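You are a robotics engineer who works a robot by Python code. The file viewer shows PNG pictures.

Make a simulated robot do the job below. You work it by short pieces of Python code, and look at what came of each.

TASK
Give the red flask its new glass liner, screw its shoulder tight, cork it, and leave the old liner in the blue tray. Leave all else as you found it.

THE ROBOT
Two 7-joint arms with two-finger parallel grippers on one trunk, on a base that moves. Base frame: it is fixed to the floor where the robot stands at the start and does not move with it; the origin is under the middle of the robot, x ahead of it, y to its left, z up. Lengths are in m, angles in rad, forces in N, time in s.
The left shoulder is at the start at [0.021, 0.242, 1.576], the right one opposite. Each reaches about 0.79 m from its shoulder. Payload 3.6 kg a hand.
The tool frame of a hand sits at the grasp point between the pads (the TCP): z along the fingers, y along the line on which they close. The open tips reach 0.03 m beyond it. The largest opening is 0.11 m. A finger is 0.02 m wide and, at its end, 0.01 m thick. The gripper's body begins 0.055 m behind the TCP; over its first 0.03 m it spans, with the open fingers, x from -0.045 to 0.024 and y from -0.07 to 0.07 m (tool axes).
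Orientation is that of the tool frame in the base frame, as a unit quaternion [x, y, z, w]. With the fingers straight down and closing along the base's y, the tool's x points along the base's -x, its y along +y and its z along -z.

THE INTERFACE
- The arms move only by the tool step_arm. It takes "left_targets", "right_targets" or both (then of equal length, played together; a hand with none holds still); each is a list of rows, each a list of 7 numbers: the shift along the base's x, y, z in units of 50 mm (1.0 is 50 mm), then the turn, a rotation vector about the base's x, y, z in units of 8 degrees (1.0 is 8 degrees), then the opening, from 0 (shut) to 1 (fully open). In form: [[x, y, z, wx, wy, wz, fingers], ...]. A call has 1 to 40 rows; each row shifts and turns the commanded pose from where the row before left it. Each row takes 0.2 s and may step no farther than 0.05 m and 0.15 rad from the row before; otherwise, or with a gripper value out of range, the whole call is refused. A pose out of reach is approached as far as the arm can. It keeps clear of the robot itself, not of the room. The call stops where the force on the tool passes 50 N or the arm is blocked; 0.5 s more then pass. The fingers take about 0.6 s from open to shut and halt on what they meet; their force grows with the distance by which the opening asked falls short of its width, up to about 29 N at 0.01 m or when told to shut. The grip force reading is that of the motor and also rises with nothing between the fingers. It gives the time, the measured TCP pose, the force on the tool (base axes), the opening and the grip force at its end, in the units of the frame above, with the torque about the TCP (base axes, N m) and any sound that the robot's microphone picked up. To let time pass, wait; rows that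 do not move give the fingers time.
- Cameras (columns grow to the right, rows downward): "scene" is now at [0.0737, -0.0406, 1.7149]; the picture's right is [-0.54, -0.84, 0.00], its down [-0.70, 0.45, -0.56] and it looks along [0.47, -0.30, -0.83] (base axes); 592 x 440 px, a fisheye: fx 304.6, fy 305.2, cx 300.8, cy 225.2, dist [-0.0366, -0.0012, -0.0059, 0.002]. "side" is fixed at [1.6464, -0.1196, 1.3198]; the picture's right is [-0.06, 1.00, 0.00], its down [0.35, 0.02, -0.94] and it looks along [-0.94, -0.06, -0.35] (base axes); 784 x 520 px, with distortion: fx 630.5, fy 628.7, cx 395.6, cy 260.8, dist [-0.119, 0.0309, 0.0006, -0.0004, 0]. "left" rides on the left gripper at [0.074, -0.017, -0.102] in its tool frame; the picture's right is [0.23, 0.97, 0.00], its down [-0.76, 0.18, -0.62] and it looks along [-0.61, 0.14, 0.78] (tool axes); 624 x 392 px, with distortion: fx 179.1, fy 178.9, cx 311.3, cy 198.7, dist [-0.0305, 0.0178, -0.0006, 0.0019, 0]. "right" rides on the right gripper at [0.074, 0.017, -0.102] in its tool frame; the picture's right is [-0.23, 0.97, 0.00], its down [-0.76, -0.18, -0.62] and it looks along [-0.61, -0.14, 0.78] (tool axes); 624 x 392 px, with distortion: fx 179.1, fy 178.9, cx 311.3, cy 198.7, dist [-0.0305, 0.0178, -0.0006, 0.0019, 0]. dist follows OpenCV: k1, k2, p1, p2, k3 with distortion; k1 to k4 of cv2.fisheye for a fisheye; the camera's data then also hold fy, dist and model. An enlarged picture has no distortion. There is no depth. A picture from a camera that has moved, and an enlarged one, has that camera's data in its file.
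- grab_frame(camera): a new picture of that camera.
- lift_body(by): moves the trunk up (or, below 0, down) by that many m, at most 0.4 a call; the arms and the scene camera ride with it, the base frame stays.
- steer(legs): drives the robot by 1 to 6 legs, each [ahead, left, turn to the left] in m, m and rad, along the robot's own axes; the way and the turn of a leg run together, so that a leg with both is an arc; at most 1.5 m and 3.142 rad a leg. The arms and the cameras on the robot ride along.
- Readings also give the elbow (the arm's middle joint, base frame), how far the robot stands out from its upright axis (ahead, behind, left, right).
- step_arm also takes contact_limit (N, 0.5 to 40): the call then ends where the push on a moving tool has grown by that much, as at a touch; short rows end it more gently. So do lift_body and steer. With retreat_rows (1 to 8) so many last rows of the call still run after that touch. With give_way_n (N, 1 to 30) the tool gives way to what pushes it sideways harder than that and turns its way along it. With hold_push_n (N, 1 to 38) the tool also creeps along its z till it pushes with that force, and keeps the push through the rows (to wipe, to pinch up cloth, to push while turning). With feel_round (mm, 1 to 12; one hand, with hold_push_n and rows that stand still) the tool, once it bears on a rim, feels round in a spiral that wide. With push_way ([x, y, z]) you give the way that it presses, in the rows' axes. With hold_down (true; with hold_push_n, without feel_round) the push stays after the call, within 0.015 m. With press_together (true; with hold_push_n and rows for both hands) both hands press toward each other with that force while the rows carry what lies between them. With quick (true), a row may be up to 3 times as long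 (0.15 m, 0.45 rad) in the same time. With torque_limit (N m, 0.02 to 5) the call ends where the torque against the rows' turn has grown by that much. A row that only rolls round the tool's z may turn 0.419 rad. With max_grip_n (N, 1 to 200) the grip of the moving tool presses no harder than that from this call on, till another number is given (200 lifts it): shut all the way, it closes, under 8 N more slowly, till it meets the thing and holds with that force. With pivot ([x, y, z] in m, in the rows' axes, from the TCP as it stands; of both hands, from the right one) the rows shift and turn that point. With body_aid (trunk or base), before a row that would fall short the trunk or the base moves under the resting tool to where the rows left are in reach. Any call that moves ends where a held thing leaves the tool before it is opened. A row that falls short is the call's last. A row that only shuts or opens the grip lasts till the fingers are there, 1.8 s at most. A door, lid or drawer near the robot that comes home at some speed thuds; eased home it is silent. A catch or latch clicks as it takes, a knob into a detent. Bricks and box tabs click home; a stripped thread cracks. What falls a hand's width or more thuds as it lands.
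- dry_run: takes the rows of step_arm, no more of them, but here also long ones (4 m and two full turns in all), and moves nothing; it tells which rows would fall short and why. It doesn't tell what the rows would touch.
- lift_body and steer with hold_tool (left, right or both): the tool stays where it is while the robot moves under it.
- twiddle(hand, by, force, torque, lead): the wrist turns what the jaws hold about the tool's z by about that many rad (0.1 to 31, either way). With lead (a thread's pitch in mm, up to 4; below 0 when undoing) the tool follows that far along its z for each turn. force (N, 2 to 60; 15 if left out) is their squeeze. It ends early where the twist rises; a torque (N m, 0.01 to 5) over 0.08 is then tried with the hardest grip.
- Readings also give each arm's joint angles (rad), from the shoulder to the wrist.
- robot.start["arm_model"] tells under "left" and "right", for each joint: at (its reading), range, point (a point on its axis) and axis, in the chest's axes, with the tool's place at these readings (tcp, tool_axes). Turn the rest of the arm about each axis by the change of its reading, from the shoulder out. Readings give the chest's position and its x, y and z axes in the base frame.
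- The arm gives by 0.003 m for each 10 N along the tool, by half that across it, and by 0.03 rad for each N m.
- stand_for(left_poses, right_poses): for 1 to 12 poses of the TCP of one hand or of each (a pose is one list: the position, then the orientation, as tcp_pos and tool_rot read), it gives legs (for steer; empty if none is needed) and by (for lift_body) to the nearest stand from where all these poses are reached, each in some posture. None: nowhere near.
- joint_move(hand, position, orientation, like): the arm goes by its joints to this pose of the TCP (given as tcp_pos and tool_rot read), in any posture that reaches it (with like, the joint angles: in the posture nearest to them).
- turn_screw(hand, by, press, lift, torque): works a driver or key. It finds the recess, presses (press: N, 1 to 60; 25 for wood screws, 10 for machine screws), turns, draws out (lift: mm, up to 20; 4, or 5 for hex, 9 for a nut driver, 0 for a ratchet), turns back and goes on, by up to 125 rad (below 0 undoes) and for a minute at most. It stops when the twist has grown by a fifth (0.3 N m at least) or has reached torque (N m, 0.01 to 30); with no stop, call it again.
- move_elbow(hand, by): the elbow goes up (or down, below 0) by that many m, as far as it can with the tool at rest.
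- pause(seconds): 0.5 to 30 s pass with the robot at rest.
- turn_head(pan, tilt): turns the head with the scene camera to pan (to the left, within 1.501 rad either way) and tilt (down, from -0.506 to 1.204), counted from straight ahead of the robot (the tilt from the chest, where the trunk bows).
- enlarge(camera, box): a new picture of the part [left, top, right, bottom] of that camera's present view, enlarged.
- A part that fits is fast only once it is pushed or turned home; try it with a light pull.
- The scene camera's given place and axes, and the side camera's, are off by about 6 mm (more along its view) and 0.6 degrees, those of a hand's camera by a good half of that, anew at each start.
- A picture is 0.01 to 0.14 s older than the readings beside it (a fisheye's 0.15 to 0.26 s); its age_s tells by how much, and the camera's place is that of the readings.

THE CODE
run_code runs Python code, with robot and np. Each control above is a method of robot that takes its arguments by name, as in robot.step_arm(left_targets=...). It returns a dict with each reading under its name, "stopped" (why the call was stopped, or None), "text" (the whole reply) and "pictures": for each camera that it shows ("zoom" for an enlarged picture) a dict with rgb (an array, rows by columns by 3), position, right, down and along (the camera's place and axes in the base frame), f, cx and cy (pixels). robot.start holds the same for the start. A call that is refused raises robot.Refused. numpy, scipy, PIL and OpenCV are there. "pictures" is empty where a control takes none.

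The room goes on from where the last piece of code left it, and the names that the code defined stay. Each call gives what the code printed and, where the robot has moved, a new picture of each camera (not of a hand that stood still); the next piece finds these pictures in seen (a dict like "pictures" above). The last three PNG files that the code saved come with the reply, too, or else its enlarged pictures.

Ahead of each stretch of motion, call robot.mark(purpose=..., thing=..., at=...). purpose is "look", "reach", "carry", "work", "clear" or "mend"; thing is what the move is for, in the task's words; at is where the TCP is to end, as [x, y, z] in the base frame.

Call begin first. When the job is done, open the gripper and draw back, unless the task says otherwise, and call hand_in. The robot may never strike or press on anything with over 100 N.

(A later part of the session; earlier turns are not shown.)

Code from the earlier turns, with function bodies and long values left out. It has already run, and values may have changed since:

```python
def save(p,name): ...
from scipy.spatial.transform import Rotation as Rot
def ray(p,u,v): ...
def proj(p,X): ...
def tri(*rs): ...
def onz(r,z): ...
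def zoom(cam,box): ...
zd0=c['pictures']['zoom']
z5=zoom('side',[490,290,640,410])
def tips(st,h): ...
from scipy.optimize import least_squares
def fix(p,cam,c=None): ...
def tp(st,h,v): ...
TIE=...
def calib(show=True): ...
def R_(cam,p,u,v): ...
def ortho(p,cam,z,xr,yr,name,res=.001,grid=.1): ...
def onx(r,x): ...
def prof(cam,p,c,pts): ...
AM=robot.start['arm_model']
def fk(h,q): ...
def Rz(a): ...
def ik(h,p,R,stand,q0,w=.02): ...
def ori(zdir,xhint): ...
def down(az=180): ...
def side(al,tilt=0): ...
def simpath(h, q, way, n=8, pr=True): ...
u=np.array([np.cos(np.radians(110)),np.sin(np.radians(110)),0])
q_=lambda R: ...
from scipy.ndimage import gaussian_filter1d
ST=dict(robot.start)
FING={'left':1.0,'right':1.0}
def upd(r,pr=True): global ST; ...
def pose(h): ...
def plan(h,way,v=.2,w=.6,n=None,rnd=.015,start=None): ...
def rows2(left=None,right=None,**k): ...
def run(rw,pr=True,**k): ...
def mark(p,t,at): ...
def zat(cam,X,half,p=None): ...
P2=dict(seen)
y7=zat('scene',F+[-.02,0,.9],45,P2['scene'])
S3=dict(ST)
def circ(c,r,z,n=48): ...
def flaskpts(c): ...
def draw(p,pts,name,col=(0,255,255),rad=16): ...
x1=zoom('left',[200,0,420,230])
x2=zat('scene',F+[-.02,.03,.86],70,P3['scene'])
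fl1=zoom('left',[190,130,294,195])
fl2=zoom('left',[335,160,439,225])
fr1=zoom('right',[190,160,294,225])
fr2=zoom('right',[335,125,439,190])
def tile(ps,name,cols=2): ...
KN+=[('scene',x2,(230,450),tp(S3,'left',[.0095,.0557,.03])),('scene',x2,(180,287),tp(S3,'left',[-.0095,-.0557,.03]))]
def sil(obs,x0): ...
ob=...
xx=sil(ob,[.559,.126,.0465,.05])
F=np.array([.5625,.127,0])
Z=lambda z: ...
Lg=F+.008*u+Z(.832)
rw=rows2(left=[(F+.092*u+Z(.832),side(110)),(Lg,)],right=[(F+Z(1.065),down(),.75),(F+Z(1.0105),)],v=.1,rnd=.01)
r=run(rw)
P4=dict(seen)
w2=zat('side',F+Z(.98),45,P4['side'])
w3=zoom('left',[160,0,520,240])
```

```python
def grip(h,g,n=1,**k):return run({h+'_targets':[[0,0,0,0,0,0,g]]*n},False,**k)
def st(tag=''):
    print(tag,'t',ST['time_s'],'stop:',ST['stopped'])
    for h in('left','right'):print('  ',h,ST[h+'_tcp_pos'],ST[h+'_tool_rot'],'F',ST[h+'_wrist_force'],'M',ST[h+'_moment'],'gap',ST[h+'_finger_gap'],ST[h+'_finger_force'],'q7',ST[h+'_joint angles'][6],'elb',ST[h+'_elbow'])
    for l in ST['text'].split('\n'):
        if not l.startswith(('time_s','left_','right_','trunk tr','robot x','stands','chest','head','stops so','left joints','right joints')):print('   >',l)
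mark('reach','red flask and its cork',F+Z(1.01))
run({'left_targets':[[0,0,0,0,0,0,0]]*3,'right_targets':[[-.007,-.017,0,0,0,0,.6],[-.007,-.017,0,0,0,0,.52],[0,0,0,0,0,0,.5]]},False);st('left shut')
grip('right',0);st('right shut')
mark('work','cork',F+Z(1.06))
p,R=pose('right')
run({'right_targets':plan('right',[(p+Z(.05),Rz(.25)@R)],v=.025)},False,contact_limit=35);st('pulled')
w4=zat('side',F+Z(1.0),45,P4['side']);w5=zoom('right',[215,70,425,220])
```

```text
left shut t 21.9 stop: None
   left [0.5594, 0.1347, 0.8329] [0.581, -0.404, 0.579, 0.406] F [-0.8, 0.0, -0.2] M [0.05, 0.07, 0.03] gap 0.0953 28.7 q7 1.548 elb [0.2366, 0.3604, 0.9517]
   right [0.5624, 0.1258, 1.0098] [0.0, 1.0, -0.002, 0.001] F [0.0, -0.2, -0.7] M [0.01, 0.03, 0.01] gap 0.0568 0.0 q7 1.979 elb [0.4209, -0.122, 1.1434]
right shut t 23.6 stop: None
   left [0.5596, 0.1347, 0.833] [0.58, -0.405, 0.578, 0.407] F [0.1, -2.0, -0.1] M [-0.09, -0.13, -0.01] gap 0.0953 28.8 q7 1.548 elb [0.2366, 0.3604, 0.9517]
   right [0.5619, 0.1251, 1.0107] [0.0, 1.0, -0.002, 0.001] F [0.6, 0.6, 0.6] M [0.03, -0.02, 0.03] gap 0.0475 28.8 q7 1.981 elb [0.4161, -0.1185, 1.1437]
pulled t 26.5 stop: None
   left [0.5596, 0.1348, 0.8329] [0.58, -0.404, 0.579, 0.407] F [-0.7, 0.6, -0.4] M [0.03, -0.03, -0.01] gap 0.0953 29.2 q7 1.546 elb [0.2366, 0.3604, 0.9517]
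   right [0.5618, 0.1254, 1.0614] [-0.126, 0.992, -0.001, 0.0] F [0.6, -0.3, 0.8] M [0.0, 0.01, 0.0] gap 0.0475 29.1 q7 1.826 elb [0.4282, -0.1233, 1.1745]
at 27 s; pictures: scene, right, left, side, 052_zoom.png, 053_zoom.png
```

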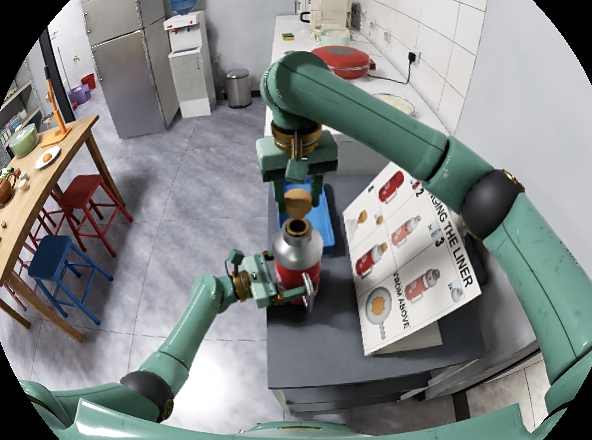

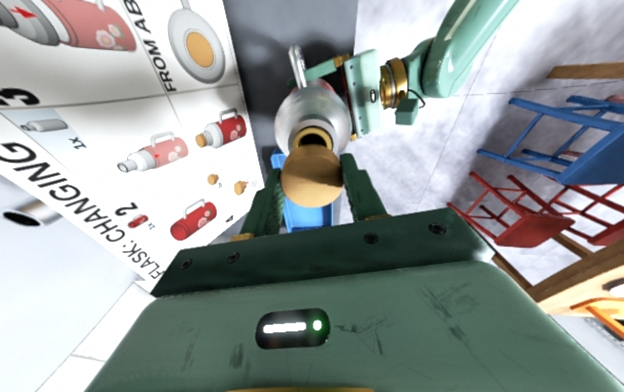

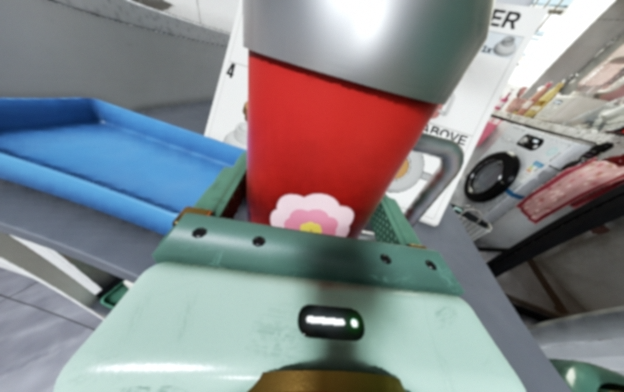

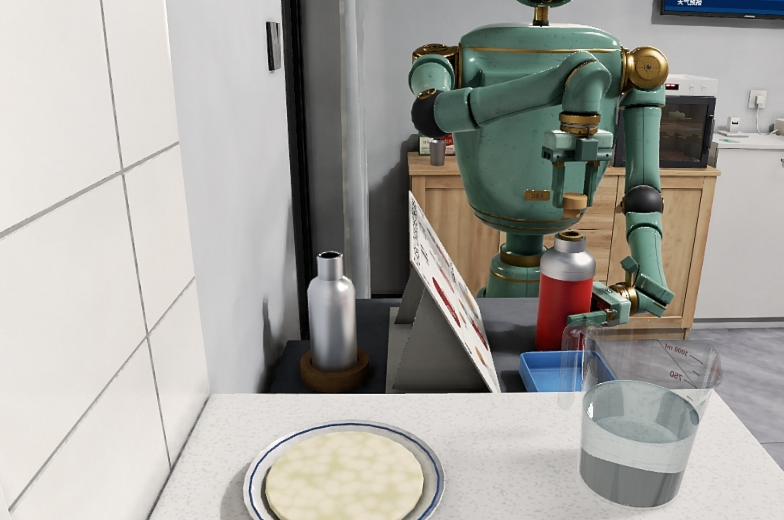

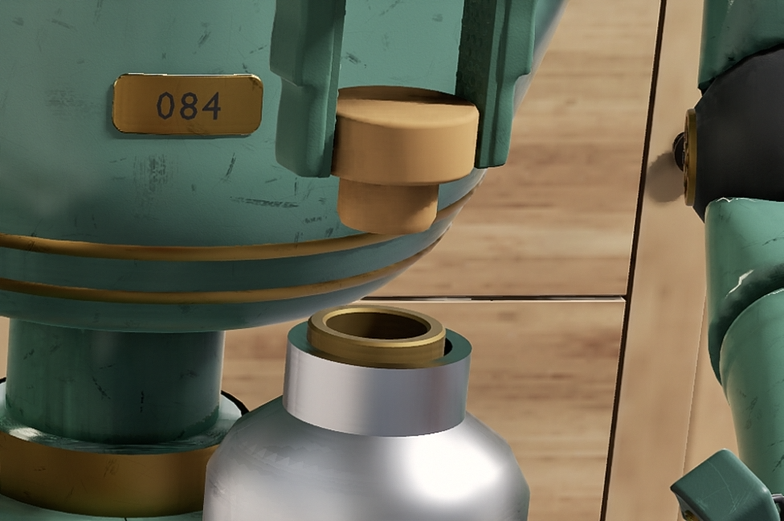

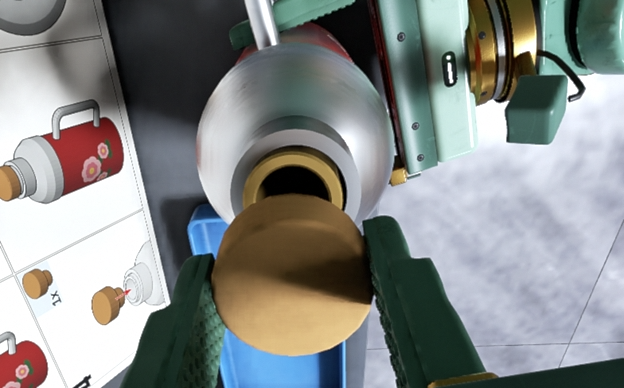

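```python
S5=dict(ST);P5=dict(seen)
prof('side',w4,(.5618,.1254),dict(top_r=(479,108),capb_r=(474,166),stem_l=(338,217),stem_r=(436,221),lin_l=(308,322),lin_r=(446,329),nk_l=(287,338),nk_r=(472,346)))
def chest():return np.array(ST['chest position']),np.array(ST['chest axes']).T
def mkchest(x,y,hd,z=1.2447,bow=.1007):
    B=Rz(hd)@Rot.from_rotvec([0,bow,0]).as_matrix();return np.array([x,y,z])+Rz(hd)@np.array([.37*np.sin(bow),0,0]),B
def ik(h,p,R,ch,q0,w=.02,ez=None):
    o,B=ch;pl=B.T@(np.array(p)-o);Rl=B.T@R
    rg=np.array(AM[h]['range']);q0=np.clip(q0,rg[:,0]+1e-3,rg[:,1]-1e-3)
    def f(q):
        a,b,pts=fk(h,q);return np.r_[(a-pl)*10,Rot.from_matrix(b@Rl.T).as_rotvec()*2,w*(q-q0),0 if ez is None else 3*((B@pts[3]+o)[2]-ez)]
    s=least_squares(f,q0,bounds=(rg[:,0],rg[:,1]));a,b,pts=fk(h,s.x)
    return s.x,np.linalg.norm(s.fun[:6]),pts@B.T+o
c0,c1,c2=np.array([.3916,-.1702,1.015]),np.array([.812,-.1506,1.015]),np.array([.3856,-.0197,.755])
CARD=np.array([c0+a_*(c1-c0)+b_*(c2-c0) for a_ in np.linspace(0,1,43) for b_ in np.linspace(0,1,31)])
def segd(P,a,b):
    t=np.clip((P-a)@(b-a)/((b-a)@(b-a)),0,1);return np.linalg.norm(P-a-t[:,None]*(b-a),axis=1).min()
def sim(h,way,q=None,start=None,ch=None,n=8):
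    q=np.array(ST[h+'_joint angles']) if q is None else q;ch=ch or chest();p0,R0=start or pose(h)
    for p1,R1 in way:
        p1=np.array(p1,float);rv=Rot.from_matrix(R1@R0.T).as_rotvec();worst=0;cl=9;ymin=9
        for t in np.linspace(0,1,n+1)[1:]:
            q,e,pts=ik(h,p0*(1-t)+p1*t,Rot.from_rotvec(rv*t).as_matrix()@R0,ch,q);worst=max(worst,e)
            cl=min(cl,segd(CARD,pts[1],pts[3]),segd(CARD,pts[3],pts[5]));ymin=min(ymin,pts[3][1])
        print(h,np.round(p1,3),'q',np.round(q,2),'err %.3f card %.3f ymin %.3f'%(worst,cl,ymin),'elbow',np.round(pts[3],3));p0,R0=p1,R1
    return q
CK=np.array([.372,.14,0]);SH=np.array([.397,.052,0])
for dz in(0,.06,.1,-.06,-.1):
    q,e,pts=ik('right',*pose('right'),chest(),np.array(ST['right_joint angles']),ez=ST['right_elbow'][2]+dz);print(dz,q,e,pts[3])
    sim('right',[(CK+Z(1.0),down(190)),(CK+Z(.8),down(190)),(SH+Z(.83),down(190))],q)
```

```text
top_r r 0.0233 z 1.0509
capb_r r 0.0235 z 1.0327
stem_l r 0.0153 z 1.0135
stem_r r 0.014 z 1.0144
lin_l r 0.0215 z 0.9788
lin_r r 0.0202 z 0.98
nk_l r 0.0274 z 0.9731
nk_r r 0.0285 z 0.9753
0 [ 1.4142  0.0813 -1.1663  1.3591  2.1321 -2.3981  1.827 ] 3.1566667450151214e-06 [ 0.4286 -0.1194  1.1745]
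right [0.372 0.14  1.   ] q [ 1.32  0.16 -1.45  2.04  2.08 -2.23  2.45] err 0.000 card 0.126 ymin -0.147 elbow [ 0.417 -0.141  1.138]
right [0.372 0.14  0.8  ] q [ 0.83  0.17 -1.51  1.7   1.35 -1.92  1.94] err 0.000 card 0.046 ymin -0.148 elbow [ 0.331 -0.146  1.011]
right [0.397 0.052 0.83 ] q [ 0.88  0.45 -1.45  1.92  1.45 -1.93  1.87] err 0.000 card 0.048 ymin -0.230 elbow [ 0.332 -0.23   1.037]
0.06 [ 1.6359  0.1359 -1.4918  1.3592  2.1855 -2.0071  1.6331] 0.00021234850487241276 [ 0.4357 -0.1342  1.2343]
right [0.372 0.14  1.   ] q [ 1.58  0.16 -1.67  2.04  2.01 -1.82  2.28] err 0.000 card 0.200 ymin -0.155 elbow [ 0.434 -0.142  1.213]
right [0.372 0.14  0.8  ] q [ 1.13  0.14 -1.85  1.7   1.44 -1.59  2.01] err 0.000 card 0.069 ymin -0.142 elbow [ 0.386 -0.137  1.074]
right [0.397 0.052 0.83 ] q [ 1.22  0.43 -1.83  1.92  1.48 -1.57  1.91] err 0.000 card 0.067 ymin -0.224 elbow [ 0.385 -0.224  1.106]
0.1 [ 1.7831  0.132  -1.7043  1.3593  2.2595 -1.7858  1.517 ] 0.0003103991954734753 [ 0.4344 -0.1331  1.2741]
right [0.372 0.14  1.   ] q [ 1.78  0.12 -1.84  2.04  2.   -1.54  2.18] err 0.000 card 0.253 ymin -0.150 elbow [ 0.435 -0.131  1.269]
right [0.372 0.14  0.8  ] q [ 1.32  0.06 -2.06  1.7   1.49 -1.35  2.03] err 0.000 card 0.119 ymin -0.129 elbow [ 0.412 -0.115  1.121]
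right [0.397 0.052 0.83 ] q [ 1.43  0.35 -2.08  1.92  1.49 -1.32  1.93] err 0.000 card 0.109 ymin -0.203 elbow [ 0.413 -0.203  1.157]
-0.06 [ 1.2377 -0.0173 -0.8959  1.3676  2.2234 -2.8623  2.1055] 0.01928137407880727 [ 0.4132 -0.0926  1.1287]
right [0.372 0.14  1.   ] q [ 1.12  0.12 -1.28  2.04  2.22 -2.61  2.65] err 0.000 card 0.083 ymin -0.131 elbow [ 0.394 -0.13   1.087]
right [0.372 0.14  0.8  ] q [ 0.53  0.11 -1.19  1.7   1.22 -2.18  1.82] err 0.000 card 0.056 ymin -0.130 elbow [ 0.264 -0.127  0.964]
right [0.397 0.052 0.83 ] q [ 0.56  0.35 -1.07  1.92  1.4  -2.26  1.8 ] err 0.000 card 0.086 ymin -0.204 elbow [ 0.268 -0.204  0.978]
-0.1 [ 1.2121 -0.018  -0.8725  1.3876  2.1933 -2.8623  2.0953] 0.06473170974843295 [ 0.4104 -0.0928  1.1217]
right [0.372 0.14  1.   ] q [ 1.12  0.12 -1.29  2.04  2.22 -2.61  2.65] err 0.000 card 0.083 ymin -0.132 elbow [ 0.395 -0.13   1.087]
right [0.372 0.14  0.8  ] q [ 0.54  0.11 -1.19  1.7   1.22 -2.18  1.83] err 0.000 card 0.056 ymin -0.130 elbow [ 0.265 -0.128  0.964]
right [0.397 0.052 0.83 ] q [ 0.56  0.35 -1.07  1.92  1.4  -2.26  1.8 ] err 0.000 card 0.086 ymin -0.204 elbow [ 0.269 -0.204  0.978]
at 27 s; pictures: none, as the robot has not moved
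```

```python
mark('carry','cork',CK+Z(.798))
upd(robot.move_elbow(hand='right',by=.13),False);st('elbow')
sim('right',[(CK+[.01,0,1.0],down(185)),(CK+Z(.8),down(185)),(SH+Z(.83),down(185))])
rw={'right_targets':plan('right',[([.47,.13,1.06],),(CK+Z(.97),down(185)),(CK+Z(.81),)],v=.17,rnd=.025)}
print(len(rw['right_targets']),robot.dry_run(**rw)['text'])
```

```text
elbow t 27.8 stop: None
   left [0.5596, 0.1348, 0.8329] [0.579, -0.405, 0.579, 0.407] F [-0.4, 1.5, -0.5] M [-0.07, -0.01, -0.01] gap 0.0953 29.0 q7 1.543 elb [0.2334, 0.3599, 0.9524]
   right [0.5614, 0.1255, 1.0617] [-0.126, 0.992, -0.001, 0.0] F [-0.2, -0.1, 0.0] M [0.01, -0.02, 0.01] gap 0.0475 29.3 q7 1.436 elb [0.4296, -0.1293, 1.3019]
right [0.382 0.14  1.   ] q [ 1.92  0.08 -1.97  2.    2.03 -1.33  2.14] err 0.000 card 0.279 ymin -0.139 elbow [ 0.428 -0.119  1.311]
right [0.372 0.14  0.8  ] q [ 1.45 -0.03 -2.22  1.69  1.53 -1.15  2.13] err 0.000 card 0.163 ymin -0.115 elbow [ 0.422 -0.09   1.159]
right [0.397 0.052 0.83 ] q [ 1.58  0.24 -2.26  1.91  1.49 -1.11  2.03] err 0.000 card 0.140 ymin -0.175 elbow [ 0.427 -0.175  1.197]
13 every row is in reach
at 28 s; pictures: scene, left, side
```

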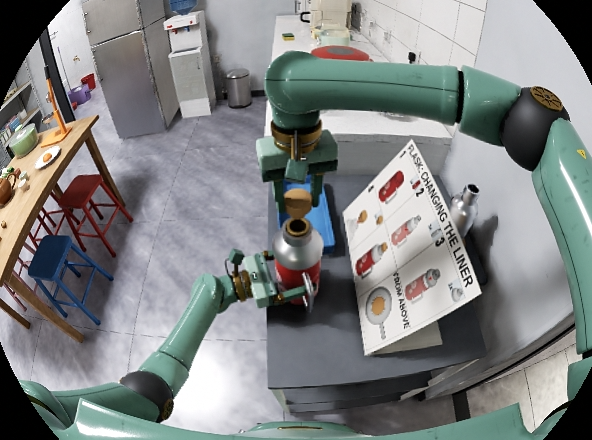

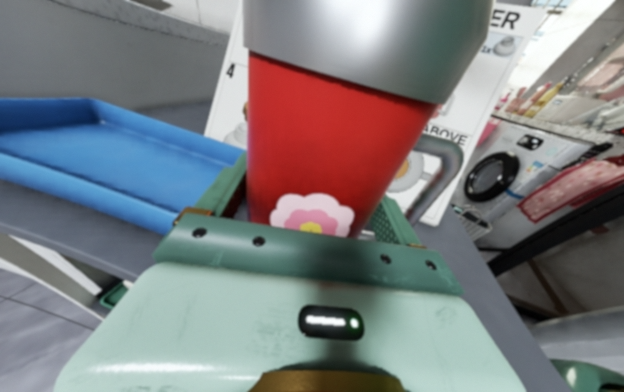

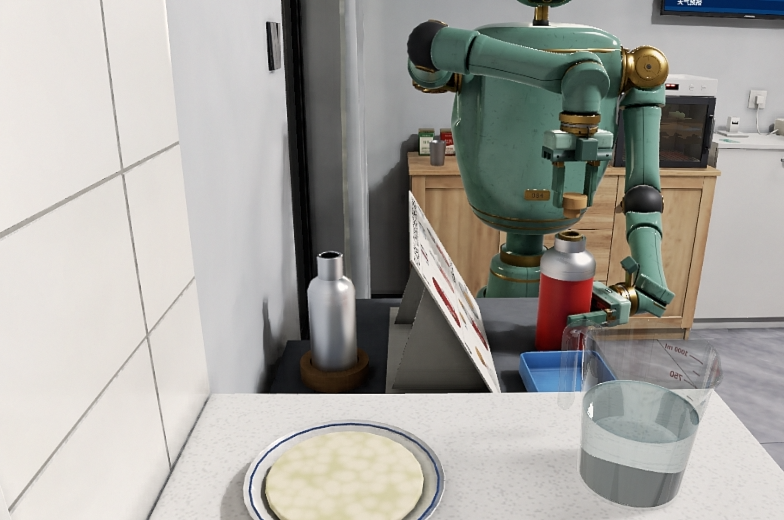

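```python
mark('carry','cork',CK+Z(.798))
run({'right_targets':plan('right',[([.47,.13,1.06],),(CK+Z(.97),down(185)),(CK+Z(.86),)],v=.17,rnd=.025)},False);st('over')
if not ST['stopped'] and ST['right_elbow'][2]>1.16:
    run({'right_targets':plan('right',[(CK+Z(.792),down(185))],v=.025)},False,contact_limit=3);st('down')
v1=zat('scene',CK+Z(.78),45)
```

```text
over t 30.7 stop: None
   left [0.5595, 0.1349, 0.8329] [0.58, -0.404, 0.579, 0.407] F [0.8, 1.5, 0.3] M [0.1, 0.05, 0.05] gap 0.0953 28.6 q7 1.543 elb [0.2313, 0.3618, 0.954]
   right [0.3728, 0.1389, 0.859] [-0.043, 0.999, 0.0, 0.0] F [-0.2, 0.3, -0.1] M [0.02, 0.03, 0.0] gap 0.0475 28.4 q7 2.182 elb [0.4324, -0.0932, 1.2088]
down t 34.2 stop: stopped in row 15 (right hand): the force on the tool changed by as much as was asked; the commanded pose now lies on the row's line, as far along as the tool got
   left [0.5594, 0.1348, 0.8329] [0.58, -0.404, 0.579, 0.407] F [-1.1, 0.3, 0.6] M [-0.07, -0.07, 0.04] gap 0.0953 29.5 q7 1.545 elb [0.2342, 0.3635, 0.9505]
   right [0.3714, 0.1426, 0.798] [-0.043, 0.999, 0.0, 0.001] F [0.1, 0.1, 1.6] M [0.01, 0.01, 0.01] gap 0.0475 29.1 q7 2.133 elb [0.4212, -0.0833, 1.1609]
   > stopped in row 15 (right hand): the force on the tool changed by as much as was asked; the commanded pose now lies on the row's line, as far along as the tool got
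at 34 s; pictures: scene, right, left, side, 061_zoom.png
```

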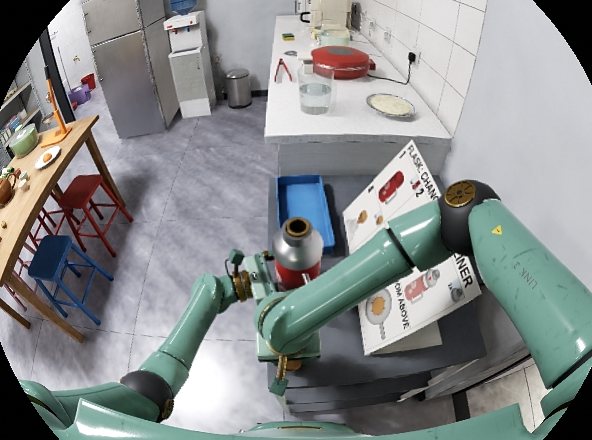

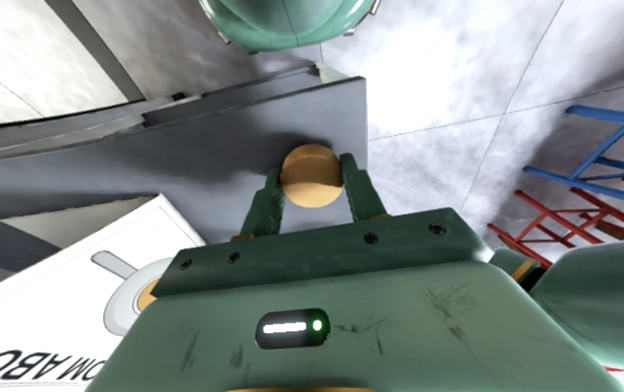

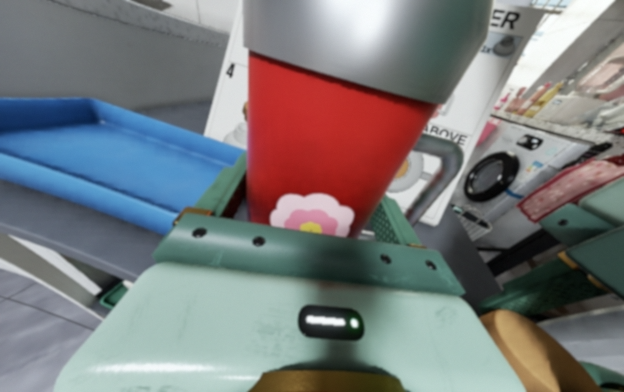

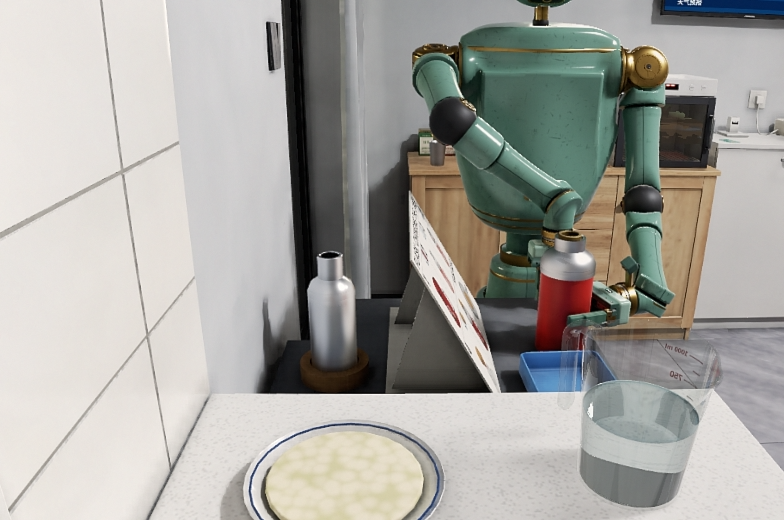

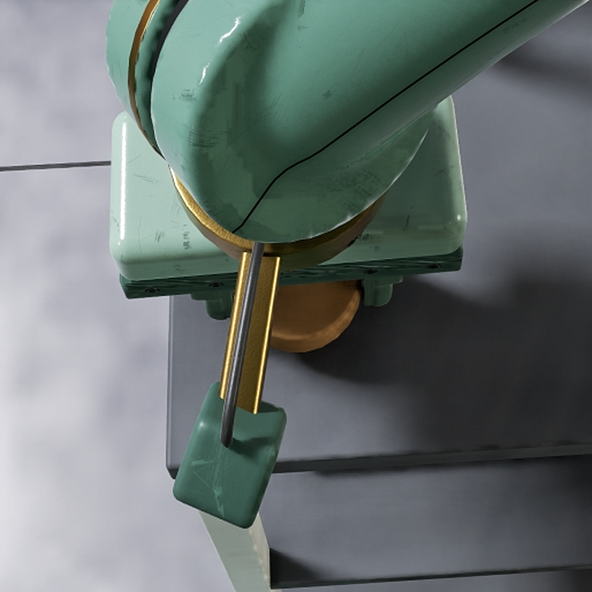

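```python
CKp,CKR=pose('right')
mark('clear','cork',CKp+Z(.08))
run({'right_targets':[[0,0,0,0,0,0,.5],[0,0,0,0,0,0,.6],[0,0,0,0,0,0,.68]]},False);st('open')
FT=np.array([.562,.1258,0])
mark('reach','shoulder',FT+Z(.984))
rw={'right_targets':plan('right',[(CKp+Z(.07),),(CKp+[.02,0,.21],),(FT+[-.04,0,1.05],down(140)),(FT+Z(1.035),down(135)),(FT+Z(.9845),)],v=.16,rnd=.012)}
print(robot.dry_run(**rw)['text'])
run(rw,False);st('at neck')
v2=zoom('right',[215,90,425,240]);v3=zat('scene',CK+Z(.78),45)
draw(fix(v2,'right'),np.vstack([circ(FT,.028,.974),circ(FT,.021,.979),circ(FT,.05,.925),tips(ST,'right')]),'a.png');save(v3,'b.png')
```

```text
open t 35.7 stop: None
   left [0.5595, 0.1347, 0.833] [0.58, -0.404, 0.579, 0.406] F [0.5, -0.7, 0.3] M [-0.05, -0.13, -0.03] gap 0.0953 28.7 q7 1.545 elb [0.2337, 0.3608, 0.9494]
   right [0.3714, 0.1428, 0.7982] [-0.044, 0.999, 0.0, 0.0] F [-0.4, 0.0, 0.2] M [-0.01, -0.01, -0.03] gap 0.0755 0.0 q7 2.131 elb [0.4212, -0.0833, 1.1609]
every row is in reach
at neck t 39.7 stop: None
   left [0.5595, 0.1348, 0.8329] [0.579, -0.405, 0.579, 0.407] F [-0.5, 0.3, -0.4] M [-0.01, -0.07, -0.02] gap 0.0953 29.7 q7 1.543 elb [0.2337, 0.3608, 0.9494]
   right [0.5618, 0.1244, 0.9827] [0.384, 0.923, -0.001, -0.001] F [-0.7, 0.0, 0.3] M [0.01, -0.01, 0.05] gap 0.0755 0.0 q7 2.33 elb [0.4334, -0.1107, 1.2895]
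at 40 s; pictures: scene, right, left, side, a.png, b.png
```

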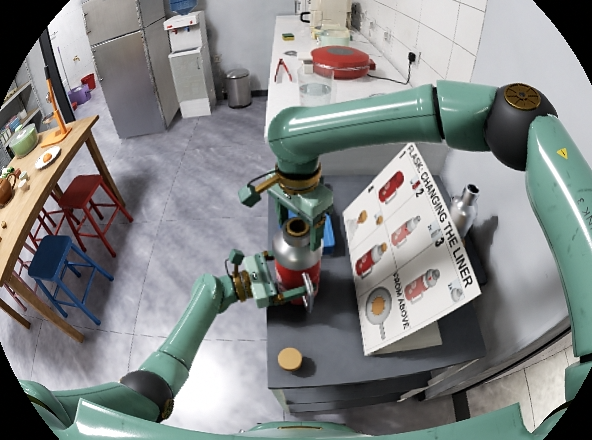

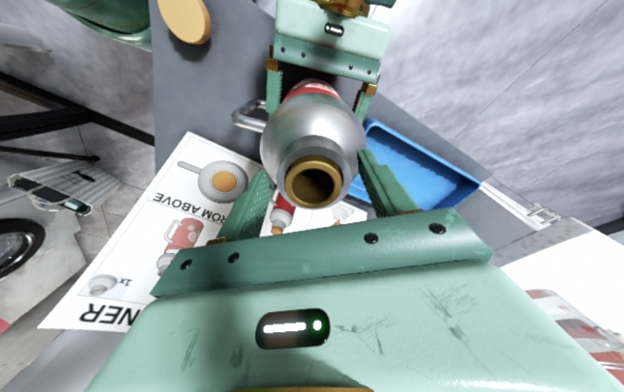

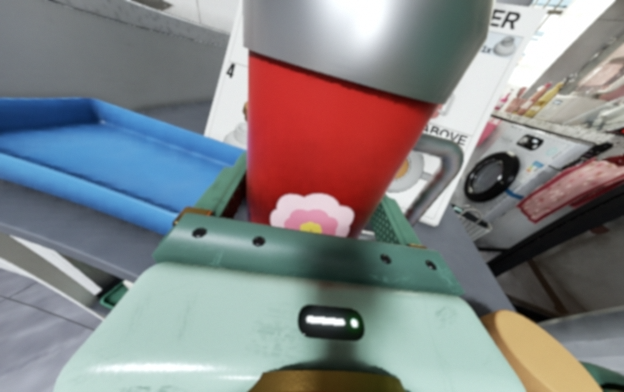

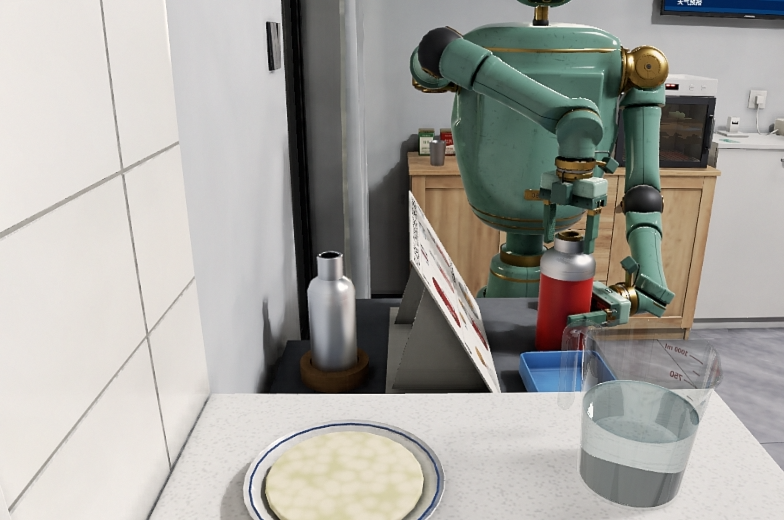

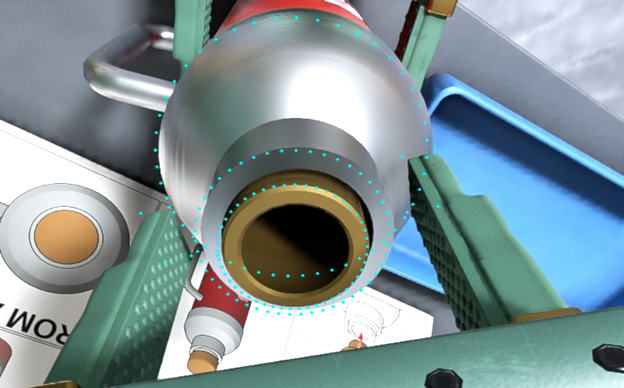

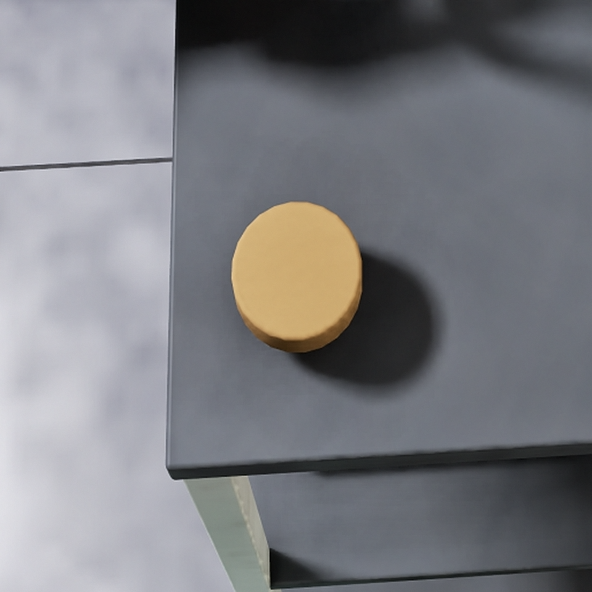

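```python
S6=dict(ST);P6=dict(seen)
SEAM=[280,20,440,120]
ref_l=zoom('left',SEAM);ref_s=zoom('side',[520,215,620,300])
def roll(h,ang,dz=0,step=.25,g=None,dxy=(0,0)):
    g=FING[h] if g is None else g;m=int(np.ceil(abs(ang)/step+1))
    ww=np.array([min(1,(i+1)/2,(m-i)/2) for i in range(m)]);ww/=ww.sum()
    return {h+'_targets':[[float(dxy[0]*k/.05),float(dxy[1]*k/.05),float(dz*k/.05),0,0,float(ang*k/np.radians(8)),g] for k in ww]}
mark('reach','shoulder',FT+Z(.984))
run({'right_targets':[[-.002,.017,.01,0,0,0,.62],[-.002,.017,.01,0,0,0,.57],[0,0,0,0,0,0,0]]},False);st('shut')
ZT=pose('right')[0][2]
mark('work','shoulder',FT+Z(.985))
run(roll('right',.9,.0004,.1),False,torque_limit=2.0);st('loose')
tile([ref_l,zoom('left',SEAM),ref_s,zoom('side',[520,215,620,300])],'a.png')
```

```text
shut t 40.9 stop: None
   left [0.5595, 0.1347, 0.833] [0.579, -0.406, 0.579, 0.407] F [-1.4, -0.2, 1.0] M [-0.09, -0.2, -0.03] gap 0.0953 29.4 q7 1.543 elb [0.2337, 0.3608, 0.9494]
   right [0.5629, 0.1267, 0.9849] [0.384, 0.923, -0.001, -0.001] F [1.1, 0.5, -0.4] M [-0.02, 0.09, 0.0] gap 0.0551 29.3 q7 2.33 elb [0.4313, -0.1081, 1.2882]
loose t 43.2 stop: None
   left [0.5598, 0.1346, 0.833] [0.58, -0.405, 0.58, 0.405] F [-0.4, -1.4, -0.4] M [0.15, -0.06, 0.08] gap 0.0953 28.8 q7 1.539 elb [0.2348, 0.3626, 0.9516]
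   right [0.5619, 0.126, 0.9857] [-0.055, 0.998, 0.0, 0.003] F [2.6, 1.2, 1.2] M [-0.1, -0.06, -0.07] gap 0.0534 24.9 q7 1.525 elb [0.4357, -0.1182, 1.2604]
tile 784 521
at 43 s; pictures: scene, right, left, side, a.png
```

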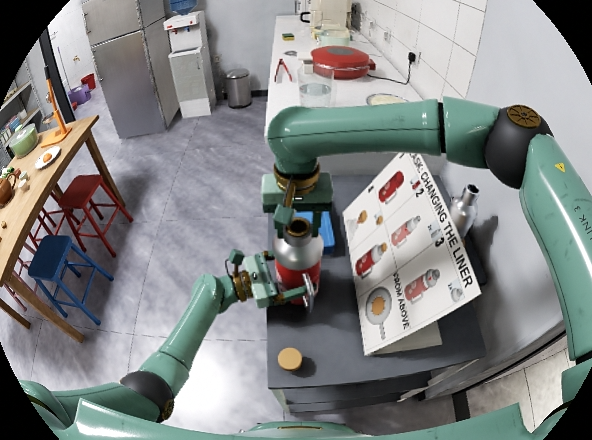

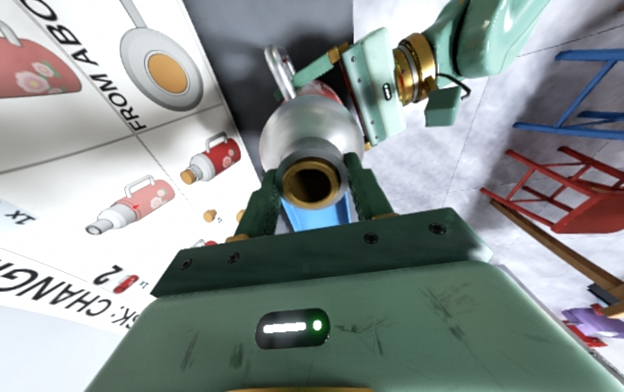

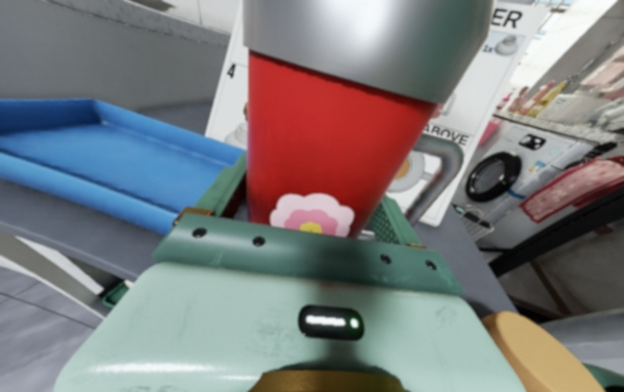

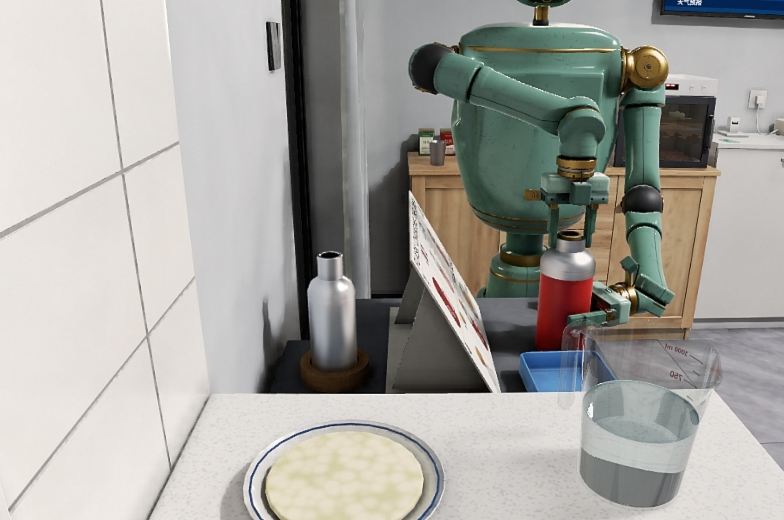

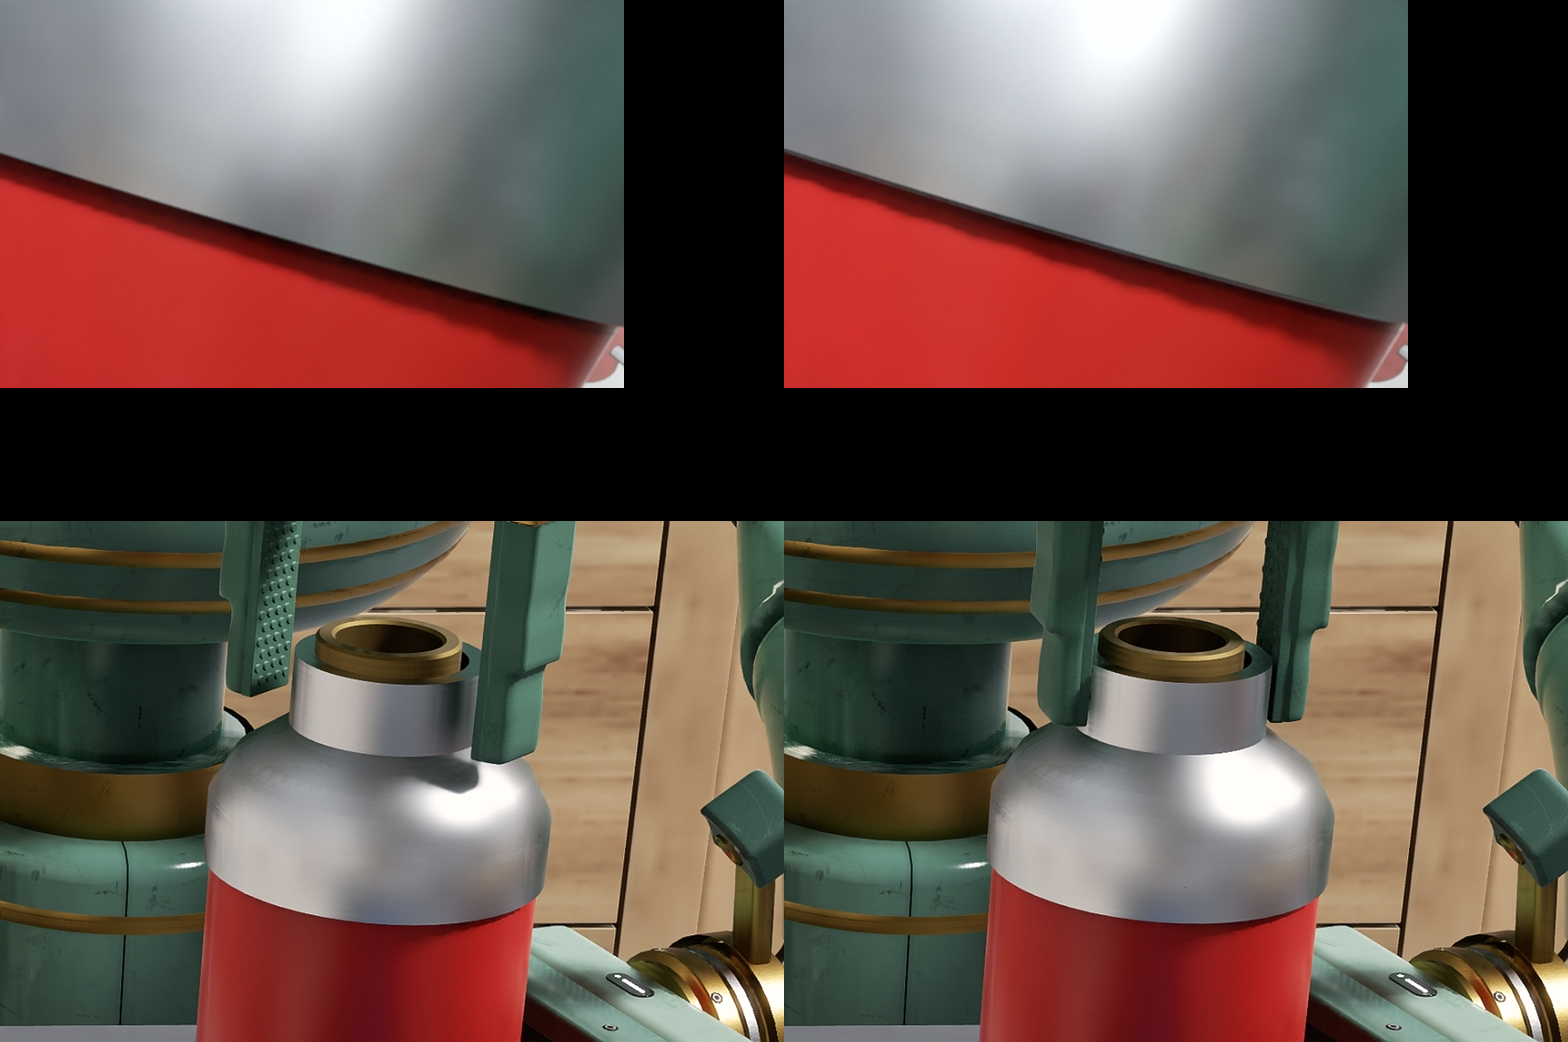

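```python
def seamz(p=None):
    p=p or zoom('left',SEAM);im=np.asarray(p['rgb']).astype(float);zs=[]
    for c_ in(60,160,260,360):
        g=im[:,c_-2:c_+3,1].mean(1);rr=im[:,c_-2:c_+3,0].mean(1)
        red=np.where((rr>g*1.6)&(rr>40))[0];red=red[0] if len(red) else len(g)-1
        lo=max(0,red-45);d=np.diff(gaussian_filter1d(g,1.2))[lo:red+2];v_=lo+np.argmin(d)+.5
        o,dd=R_('left',p,c_,v_);oc=o[:2]-FT[:2];A=dd[:2]@dd[:2];B=oc@dd[:2];t=(-B-np.sqrt(B*B-A*(oc@oc-.0505**2)))/A;zs.append(o[2]+t*dd[2])
    return np.round(np.array(zs)*1000,2)
print(seamz(ref_l),seamz())
mark('work','shoulder',FT+Z(.987))
run(roll('right',3.9,.0023,.25),False,torque_limit=1.0);st('turn')
print(seamz());v4=zoom('side',[520,215,620,300])
```

```text
[906.47 906.4  906.4  906.35] [907.39 907.3  907.27 907.2 ]
turn t 46.9 stop: None
   left [0.5594, 0.1344, 0.833] [0.58, -0.404, 0.58, 0.405] F [-0.8, -1.6, 0.7] M [0.0, -0.13, 0.09] gap 0.0953 29.1 q7 1.536 elb [0.2333, 0.3613, 0.9499]
   right [0.5622, 0.1266, 0.9866] [0.906, 0.423, 0.0, 0.0] F [1.0, 1.6, 2.3] M [-0.02, 0.01, -0.07] gap 0.0534 24.5 q7 -2.161 elb [0.4224, -0.1301, 1.1591]
[909.22 909.13 909.1  909.  ]
at 47 s; pictures: scene, right, left, side, 077_zoom.png, 079_zoom.png, 080_zoom.png
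```

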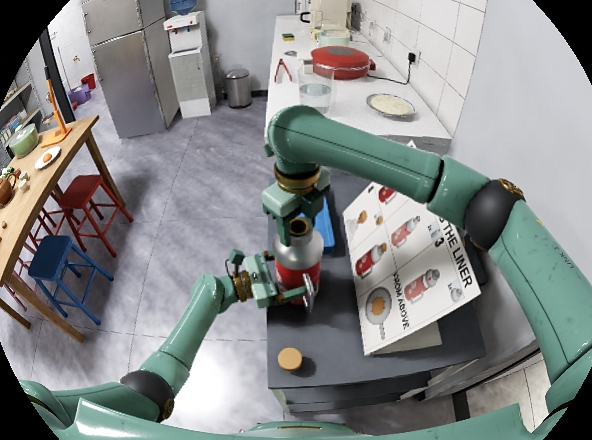

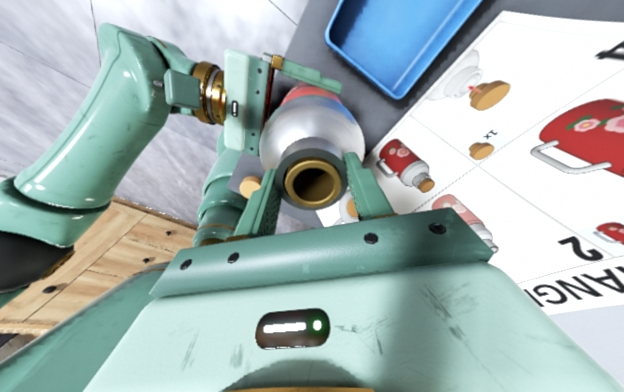

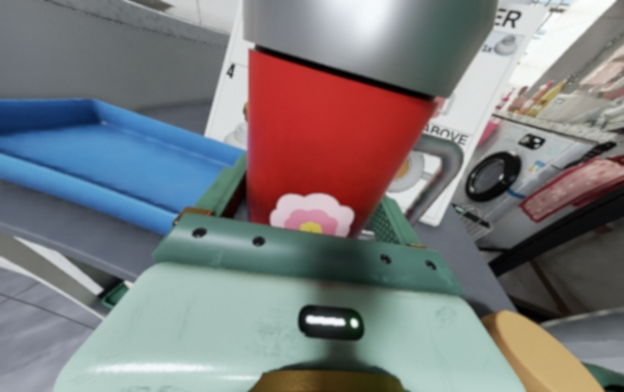

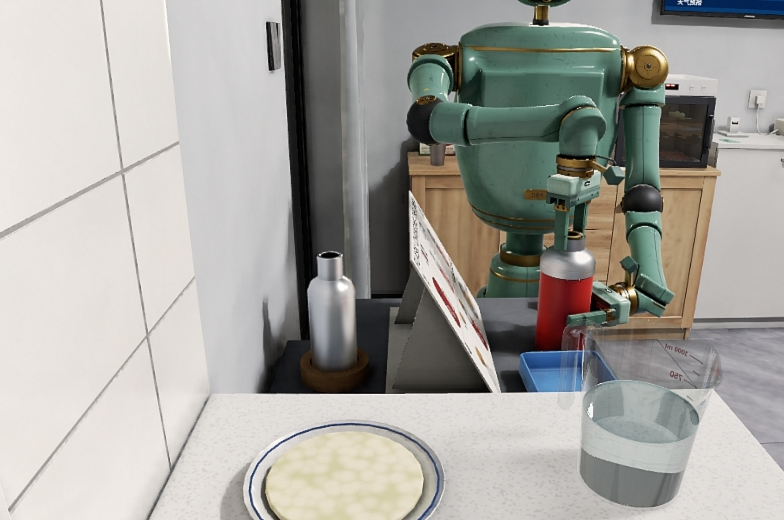

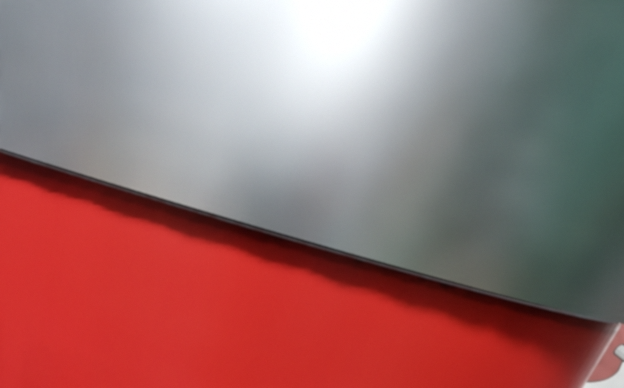

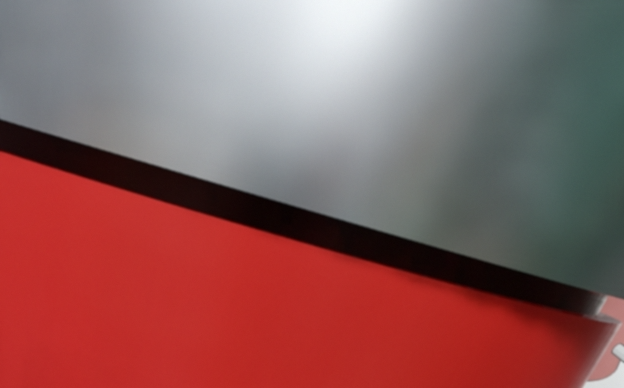

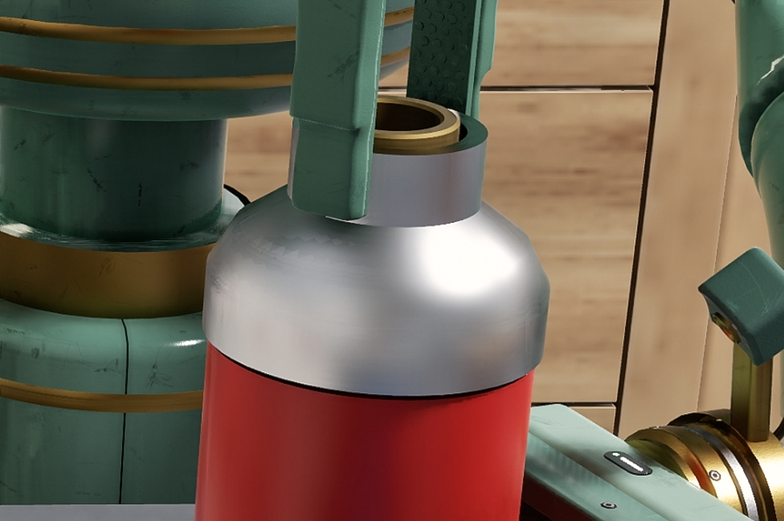

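```python
def regrip(ang,z=None):
    p,R=pose('right');z=p[2] if z is None else z
    rw=roll('right',ang,z-p[2],.4,g=.62)
    rw['right_targets']=[[0,0,0,0,0,0,.62]]+rw['right_targets']+[[0,0,0,0,0,0,.58],[0,0,0,0,0,0,0]]
    return run(rw,False)
mark('work','shoulder',FT+Z(.99))
regrip(-4.8);st('regrip');print(seamz())
run(roll('right',4.8,.003,.3),False,torque_limit=1.0);st('turn');print(seamz())
```

```text
regrip t 51.5 stop: None
   left [0.5593, 0.1345, 0.833] [0.579, -0.405, 0.579, 0.406] F [-0.9, -0.7, 0.1] M [-0.04, -0.1, 0.0] gap 0.0953 29.2 q7 1.545 elb [0.2347, 0.3607, 0.9542]
   right [0.5627, 0.1267, 0.9863] [0.385, 0.923, -0.002, 0.0] F [1.5, 0.7, 1.5] M [-0.09, 0.01, 0.0] gap 0.0541 29.3 q7 2.344 elb [0.4302, -0.1081, 1.2845]
[908.95 908.94 908.87 908.84]
turn t 55.3 stop: None
   left [0.5593, 0.1343, 0.8332] [0.58, -0.406, 0.58, 0.405] F [-1.2, -2.6, -0.2] M [0.18, -0.18, 0.04] gap 0.0953 28.8 q7 1.539 elb [0.2347, 0.3585, 0.9516]
   right [0.5614, 0.1266, 0.9888] [0.906, 0.424, 0.003, -0.002] F [1.2, 1.8, -2.2] M [0.04, -0.11, -0.07] gap 0.0536 27.4 q7 -2.155 elb [0.425, -0.1275, 1.1605]
[911.24 911.21 911.16 911.08]
at 55 s; pictures: scene, left, side, 083_zoom.png, 085_zoom.png
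```

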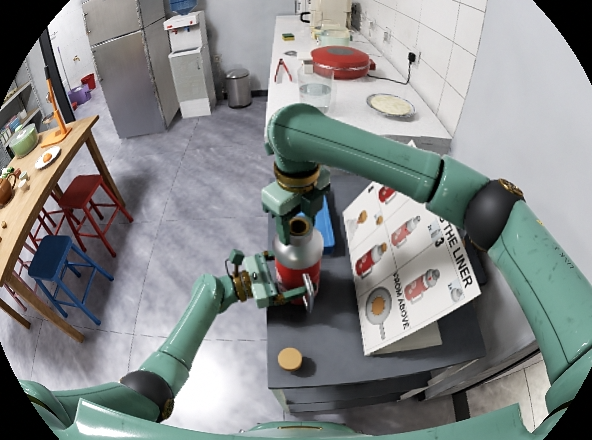

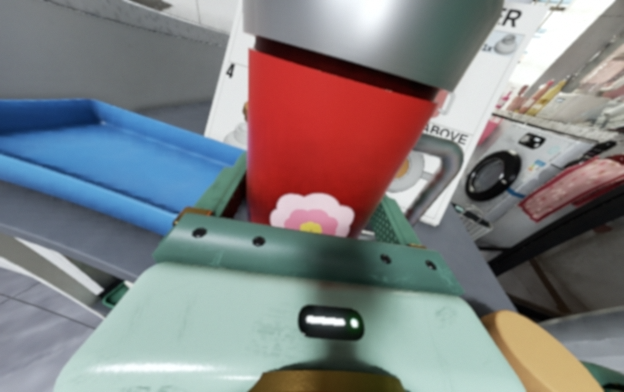

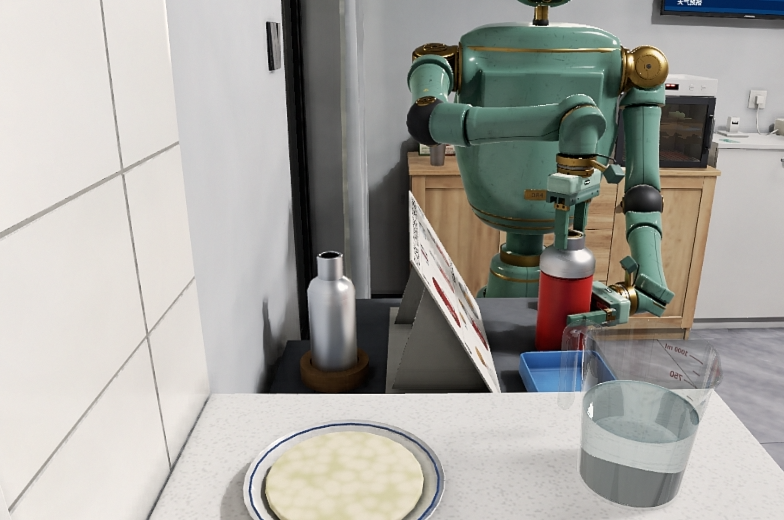

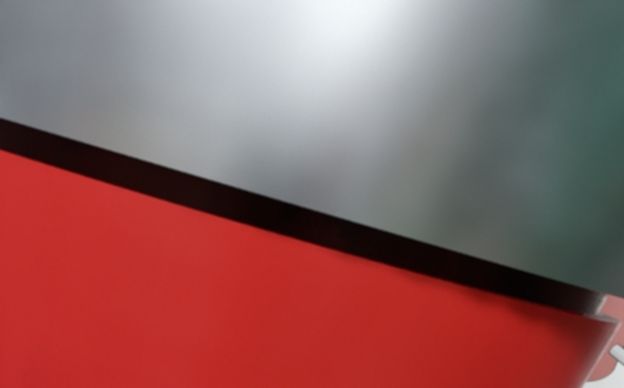

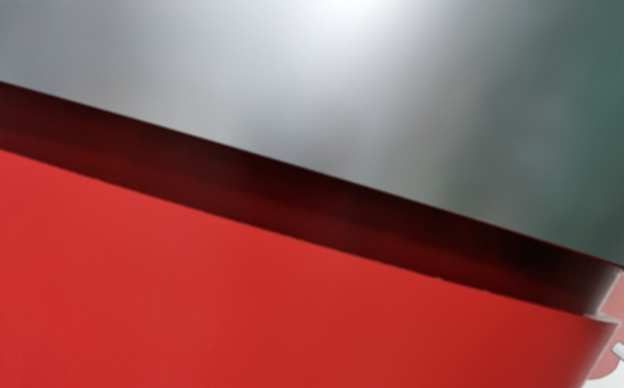

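```python
mark('work','shoulder',FT+Z(1.0))
run({'right_targets':[[0,0,.03,0,0,0,0]]*7},False,contact_limit=4);st('pull');print(seamz())
```

```text
pull t 56.4 stop: stopped in row 3 (right hand): the force on the tool changed by as much as was asked; the commanded pose now lies on the row's line, as far along as the tool got
   left [0.5592, 0.1346, 0.8332] [0.579, -0.406, 0.58, 0.404] F [-0.3, -0.2, -0.1] M [0.01, 0.0, -0.05] gap 0.0953 29.6 q7 1.539 elb [0.2347, 0.3585, 0.9516]
   right [0.5614, 0.127, 0.9887] [0.906, 0.423, 0.003, -0.002] F [-0.2, 0.7, -1.7] M [0.04, -0.09, 0.04] gap 0.0536 27.5 q7 -2.154 elb [0.4268, -0.1306, 1.1593]
   > stopped in row 3 (right hand): the force on the tool changed by as much as was asked; the commanded pose now lies on the row's line, as far along as the tool got
[911.19 911.16 911.11 911.09]
at 56 s; pictures: scene, left, side, 088_zoom.png
```

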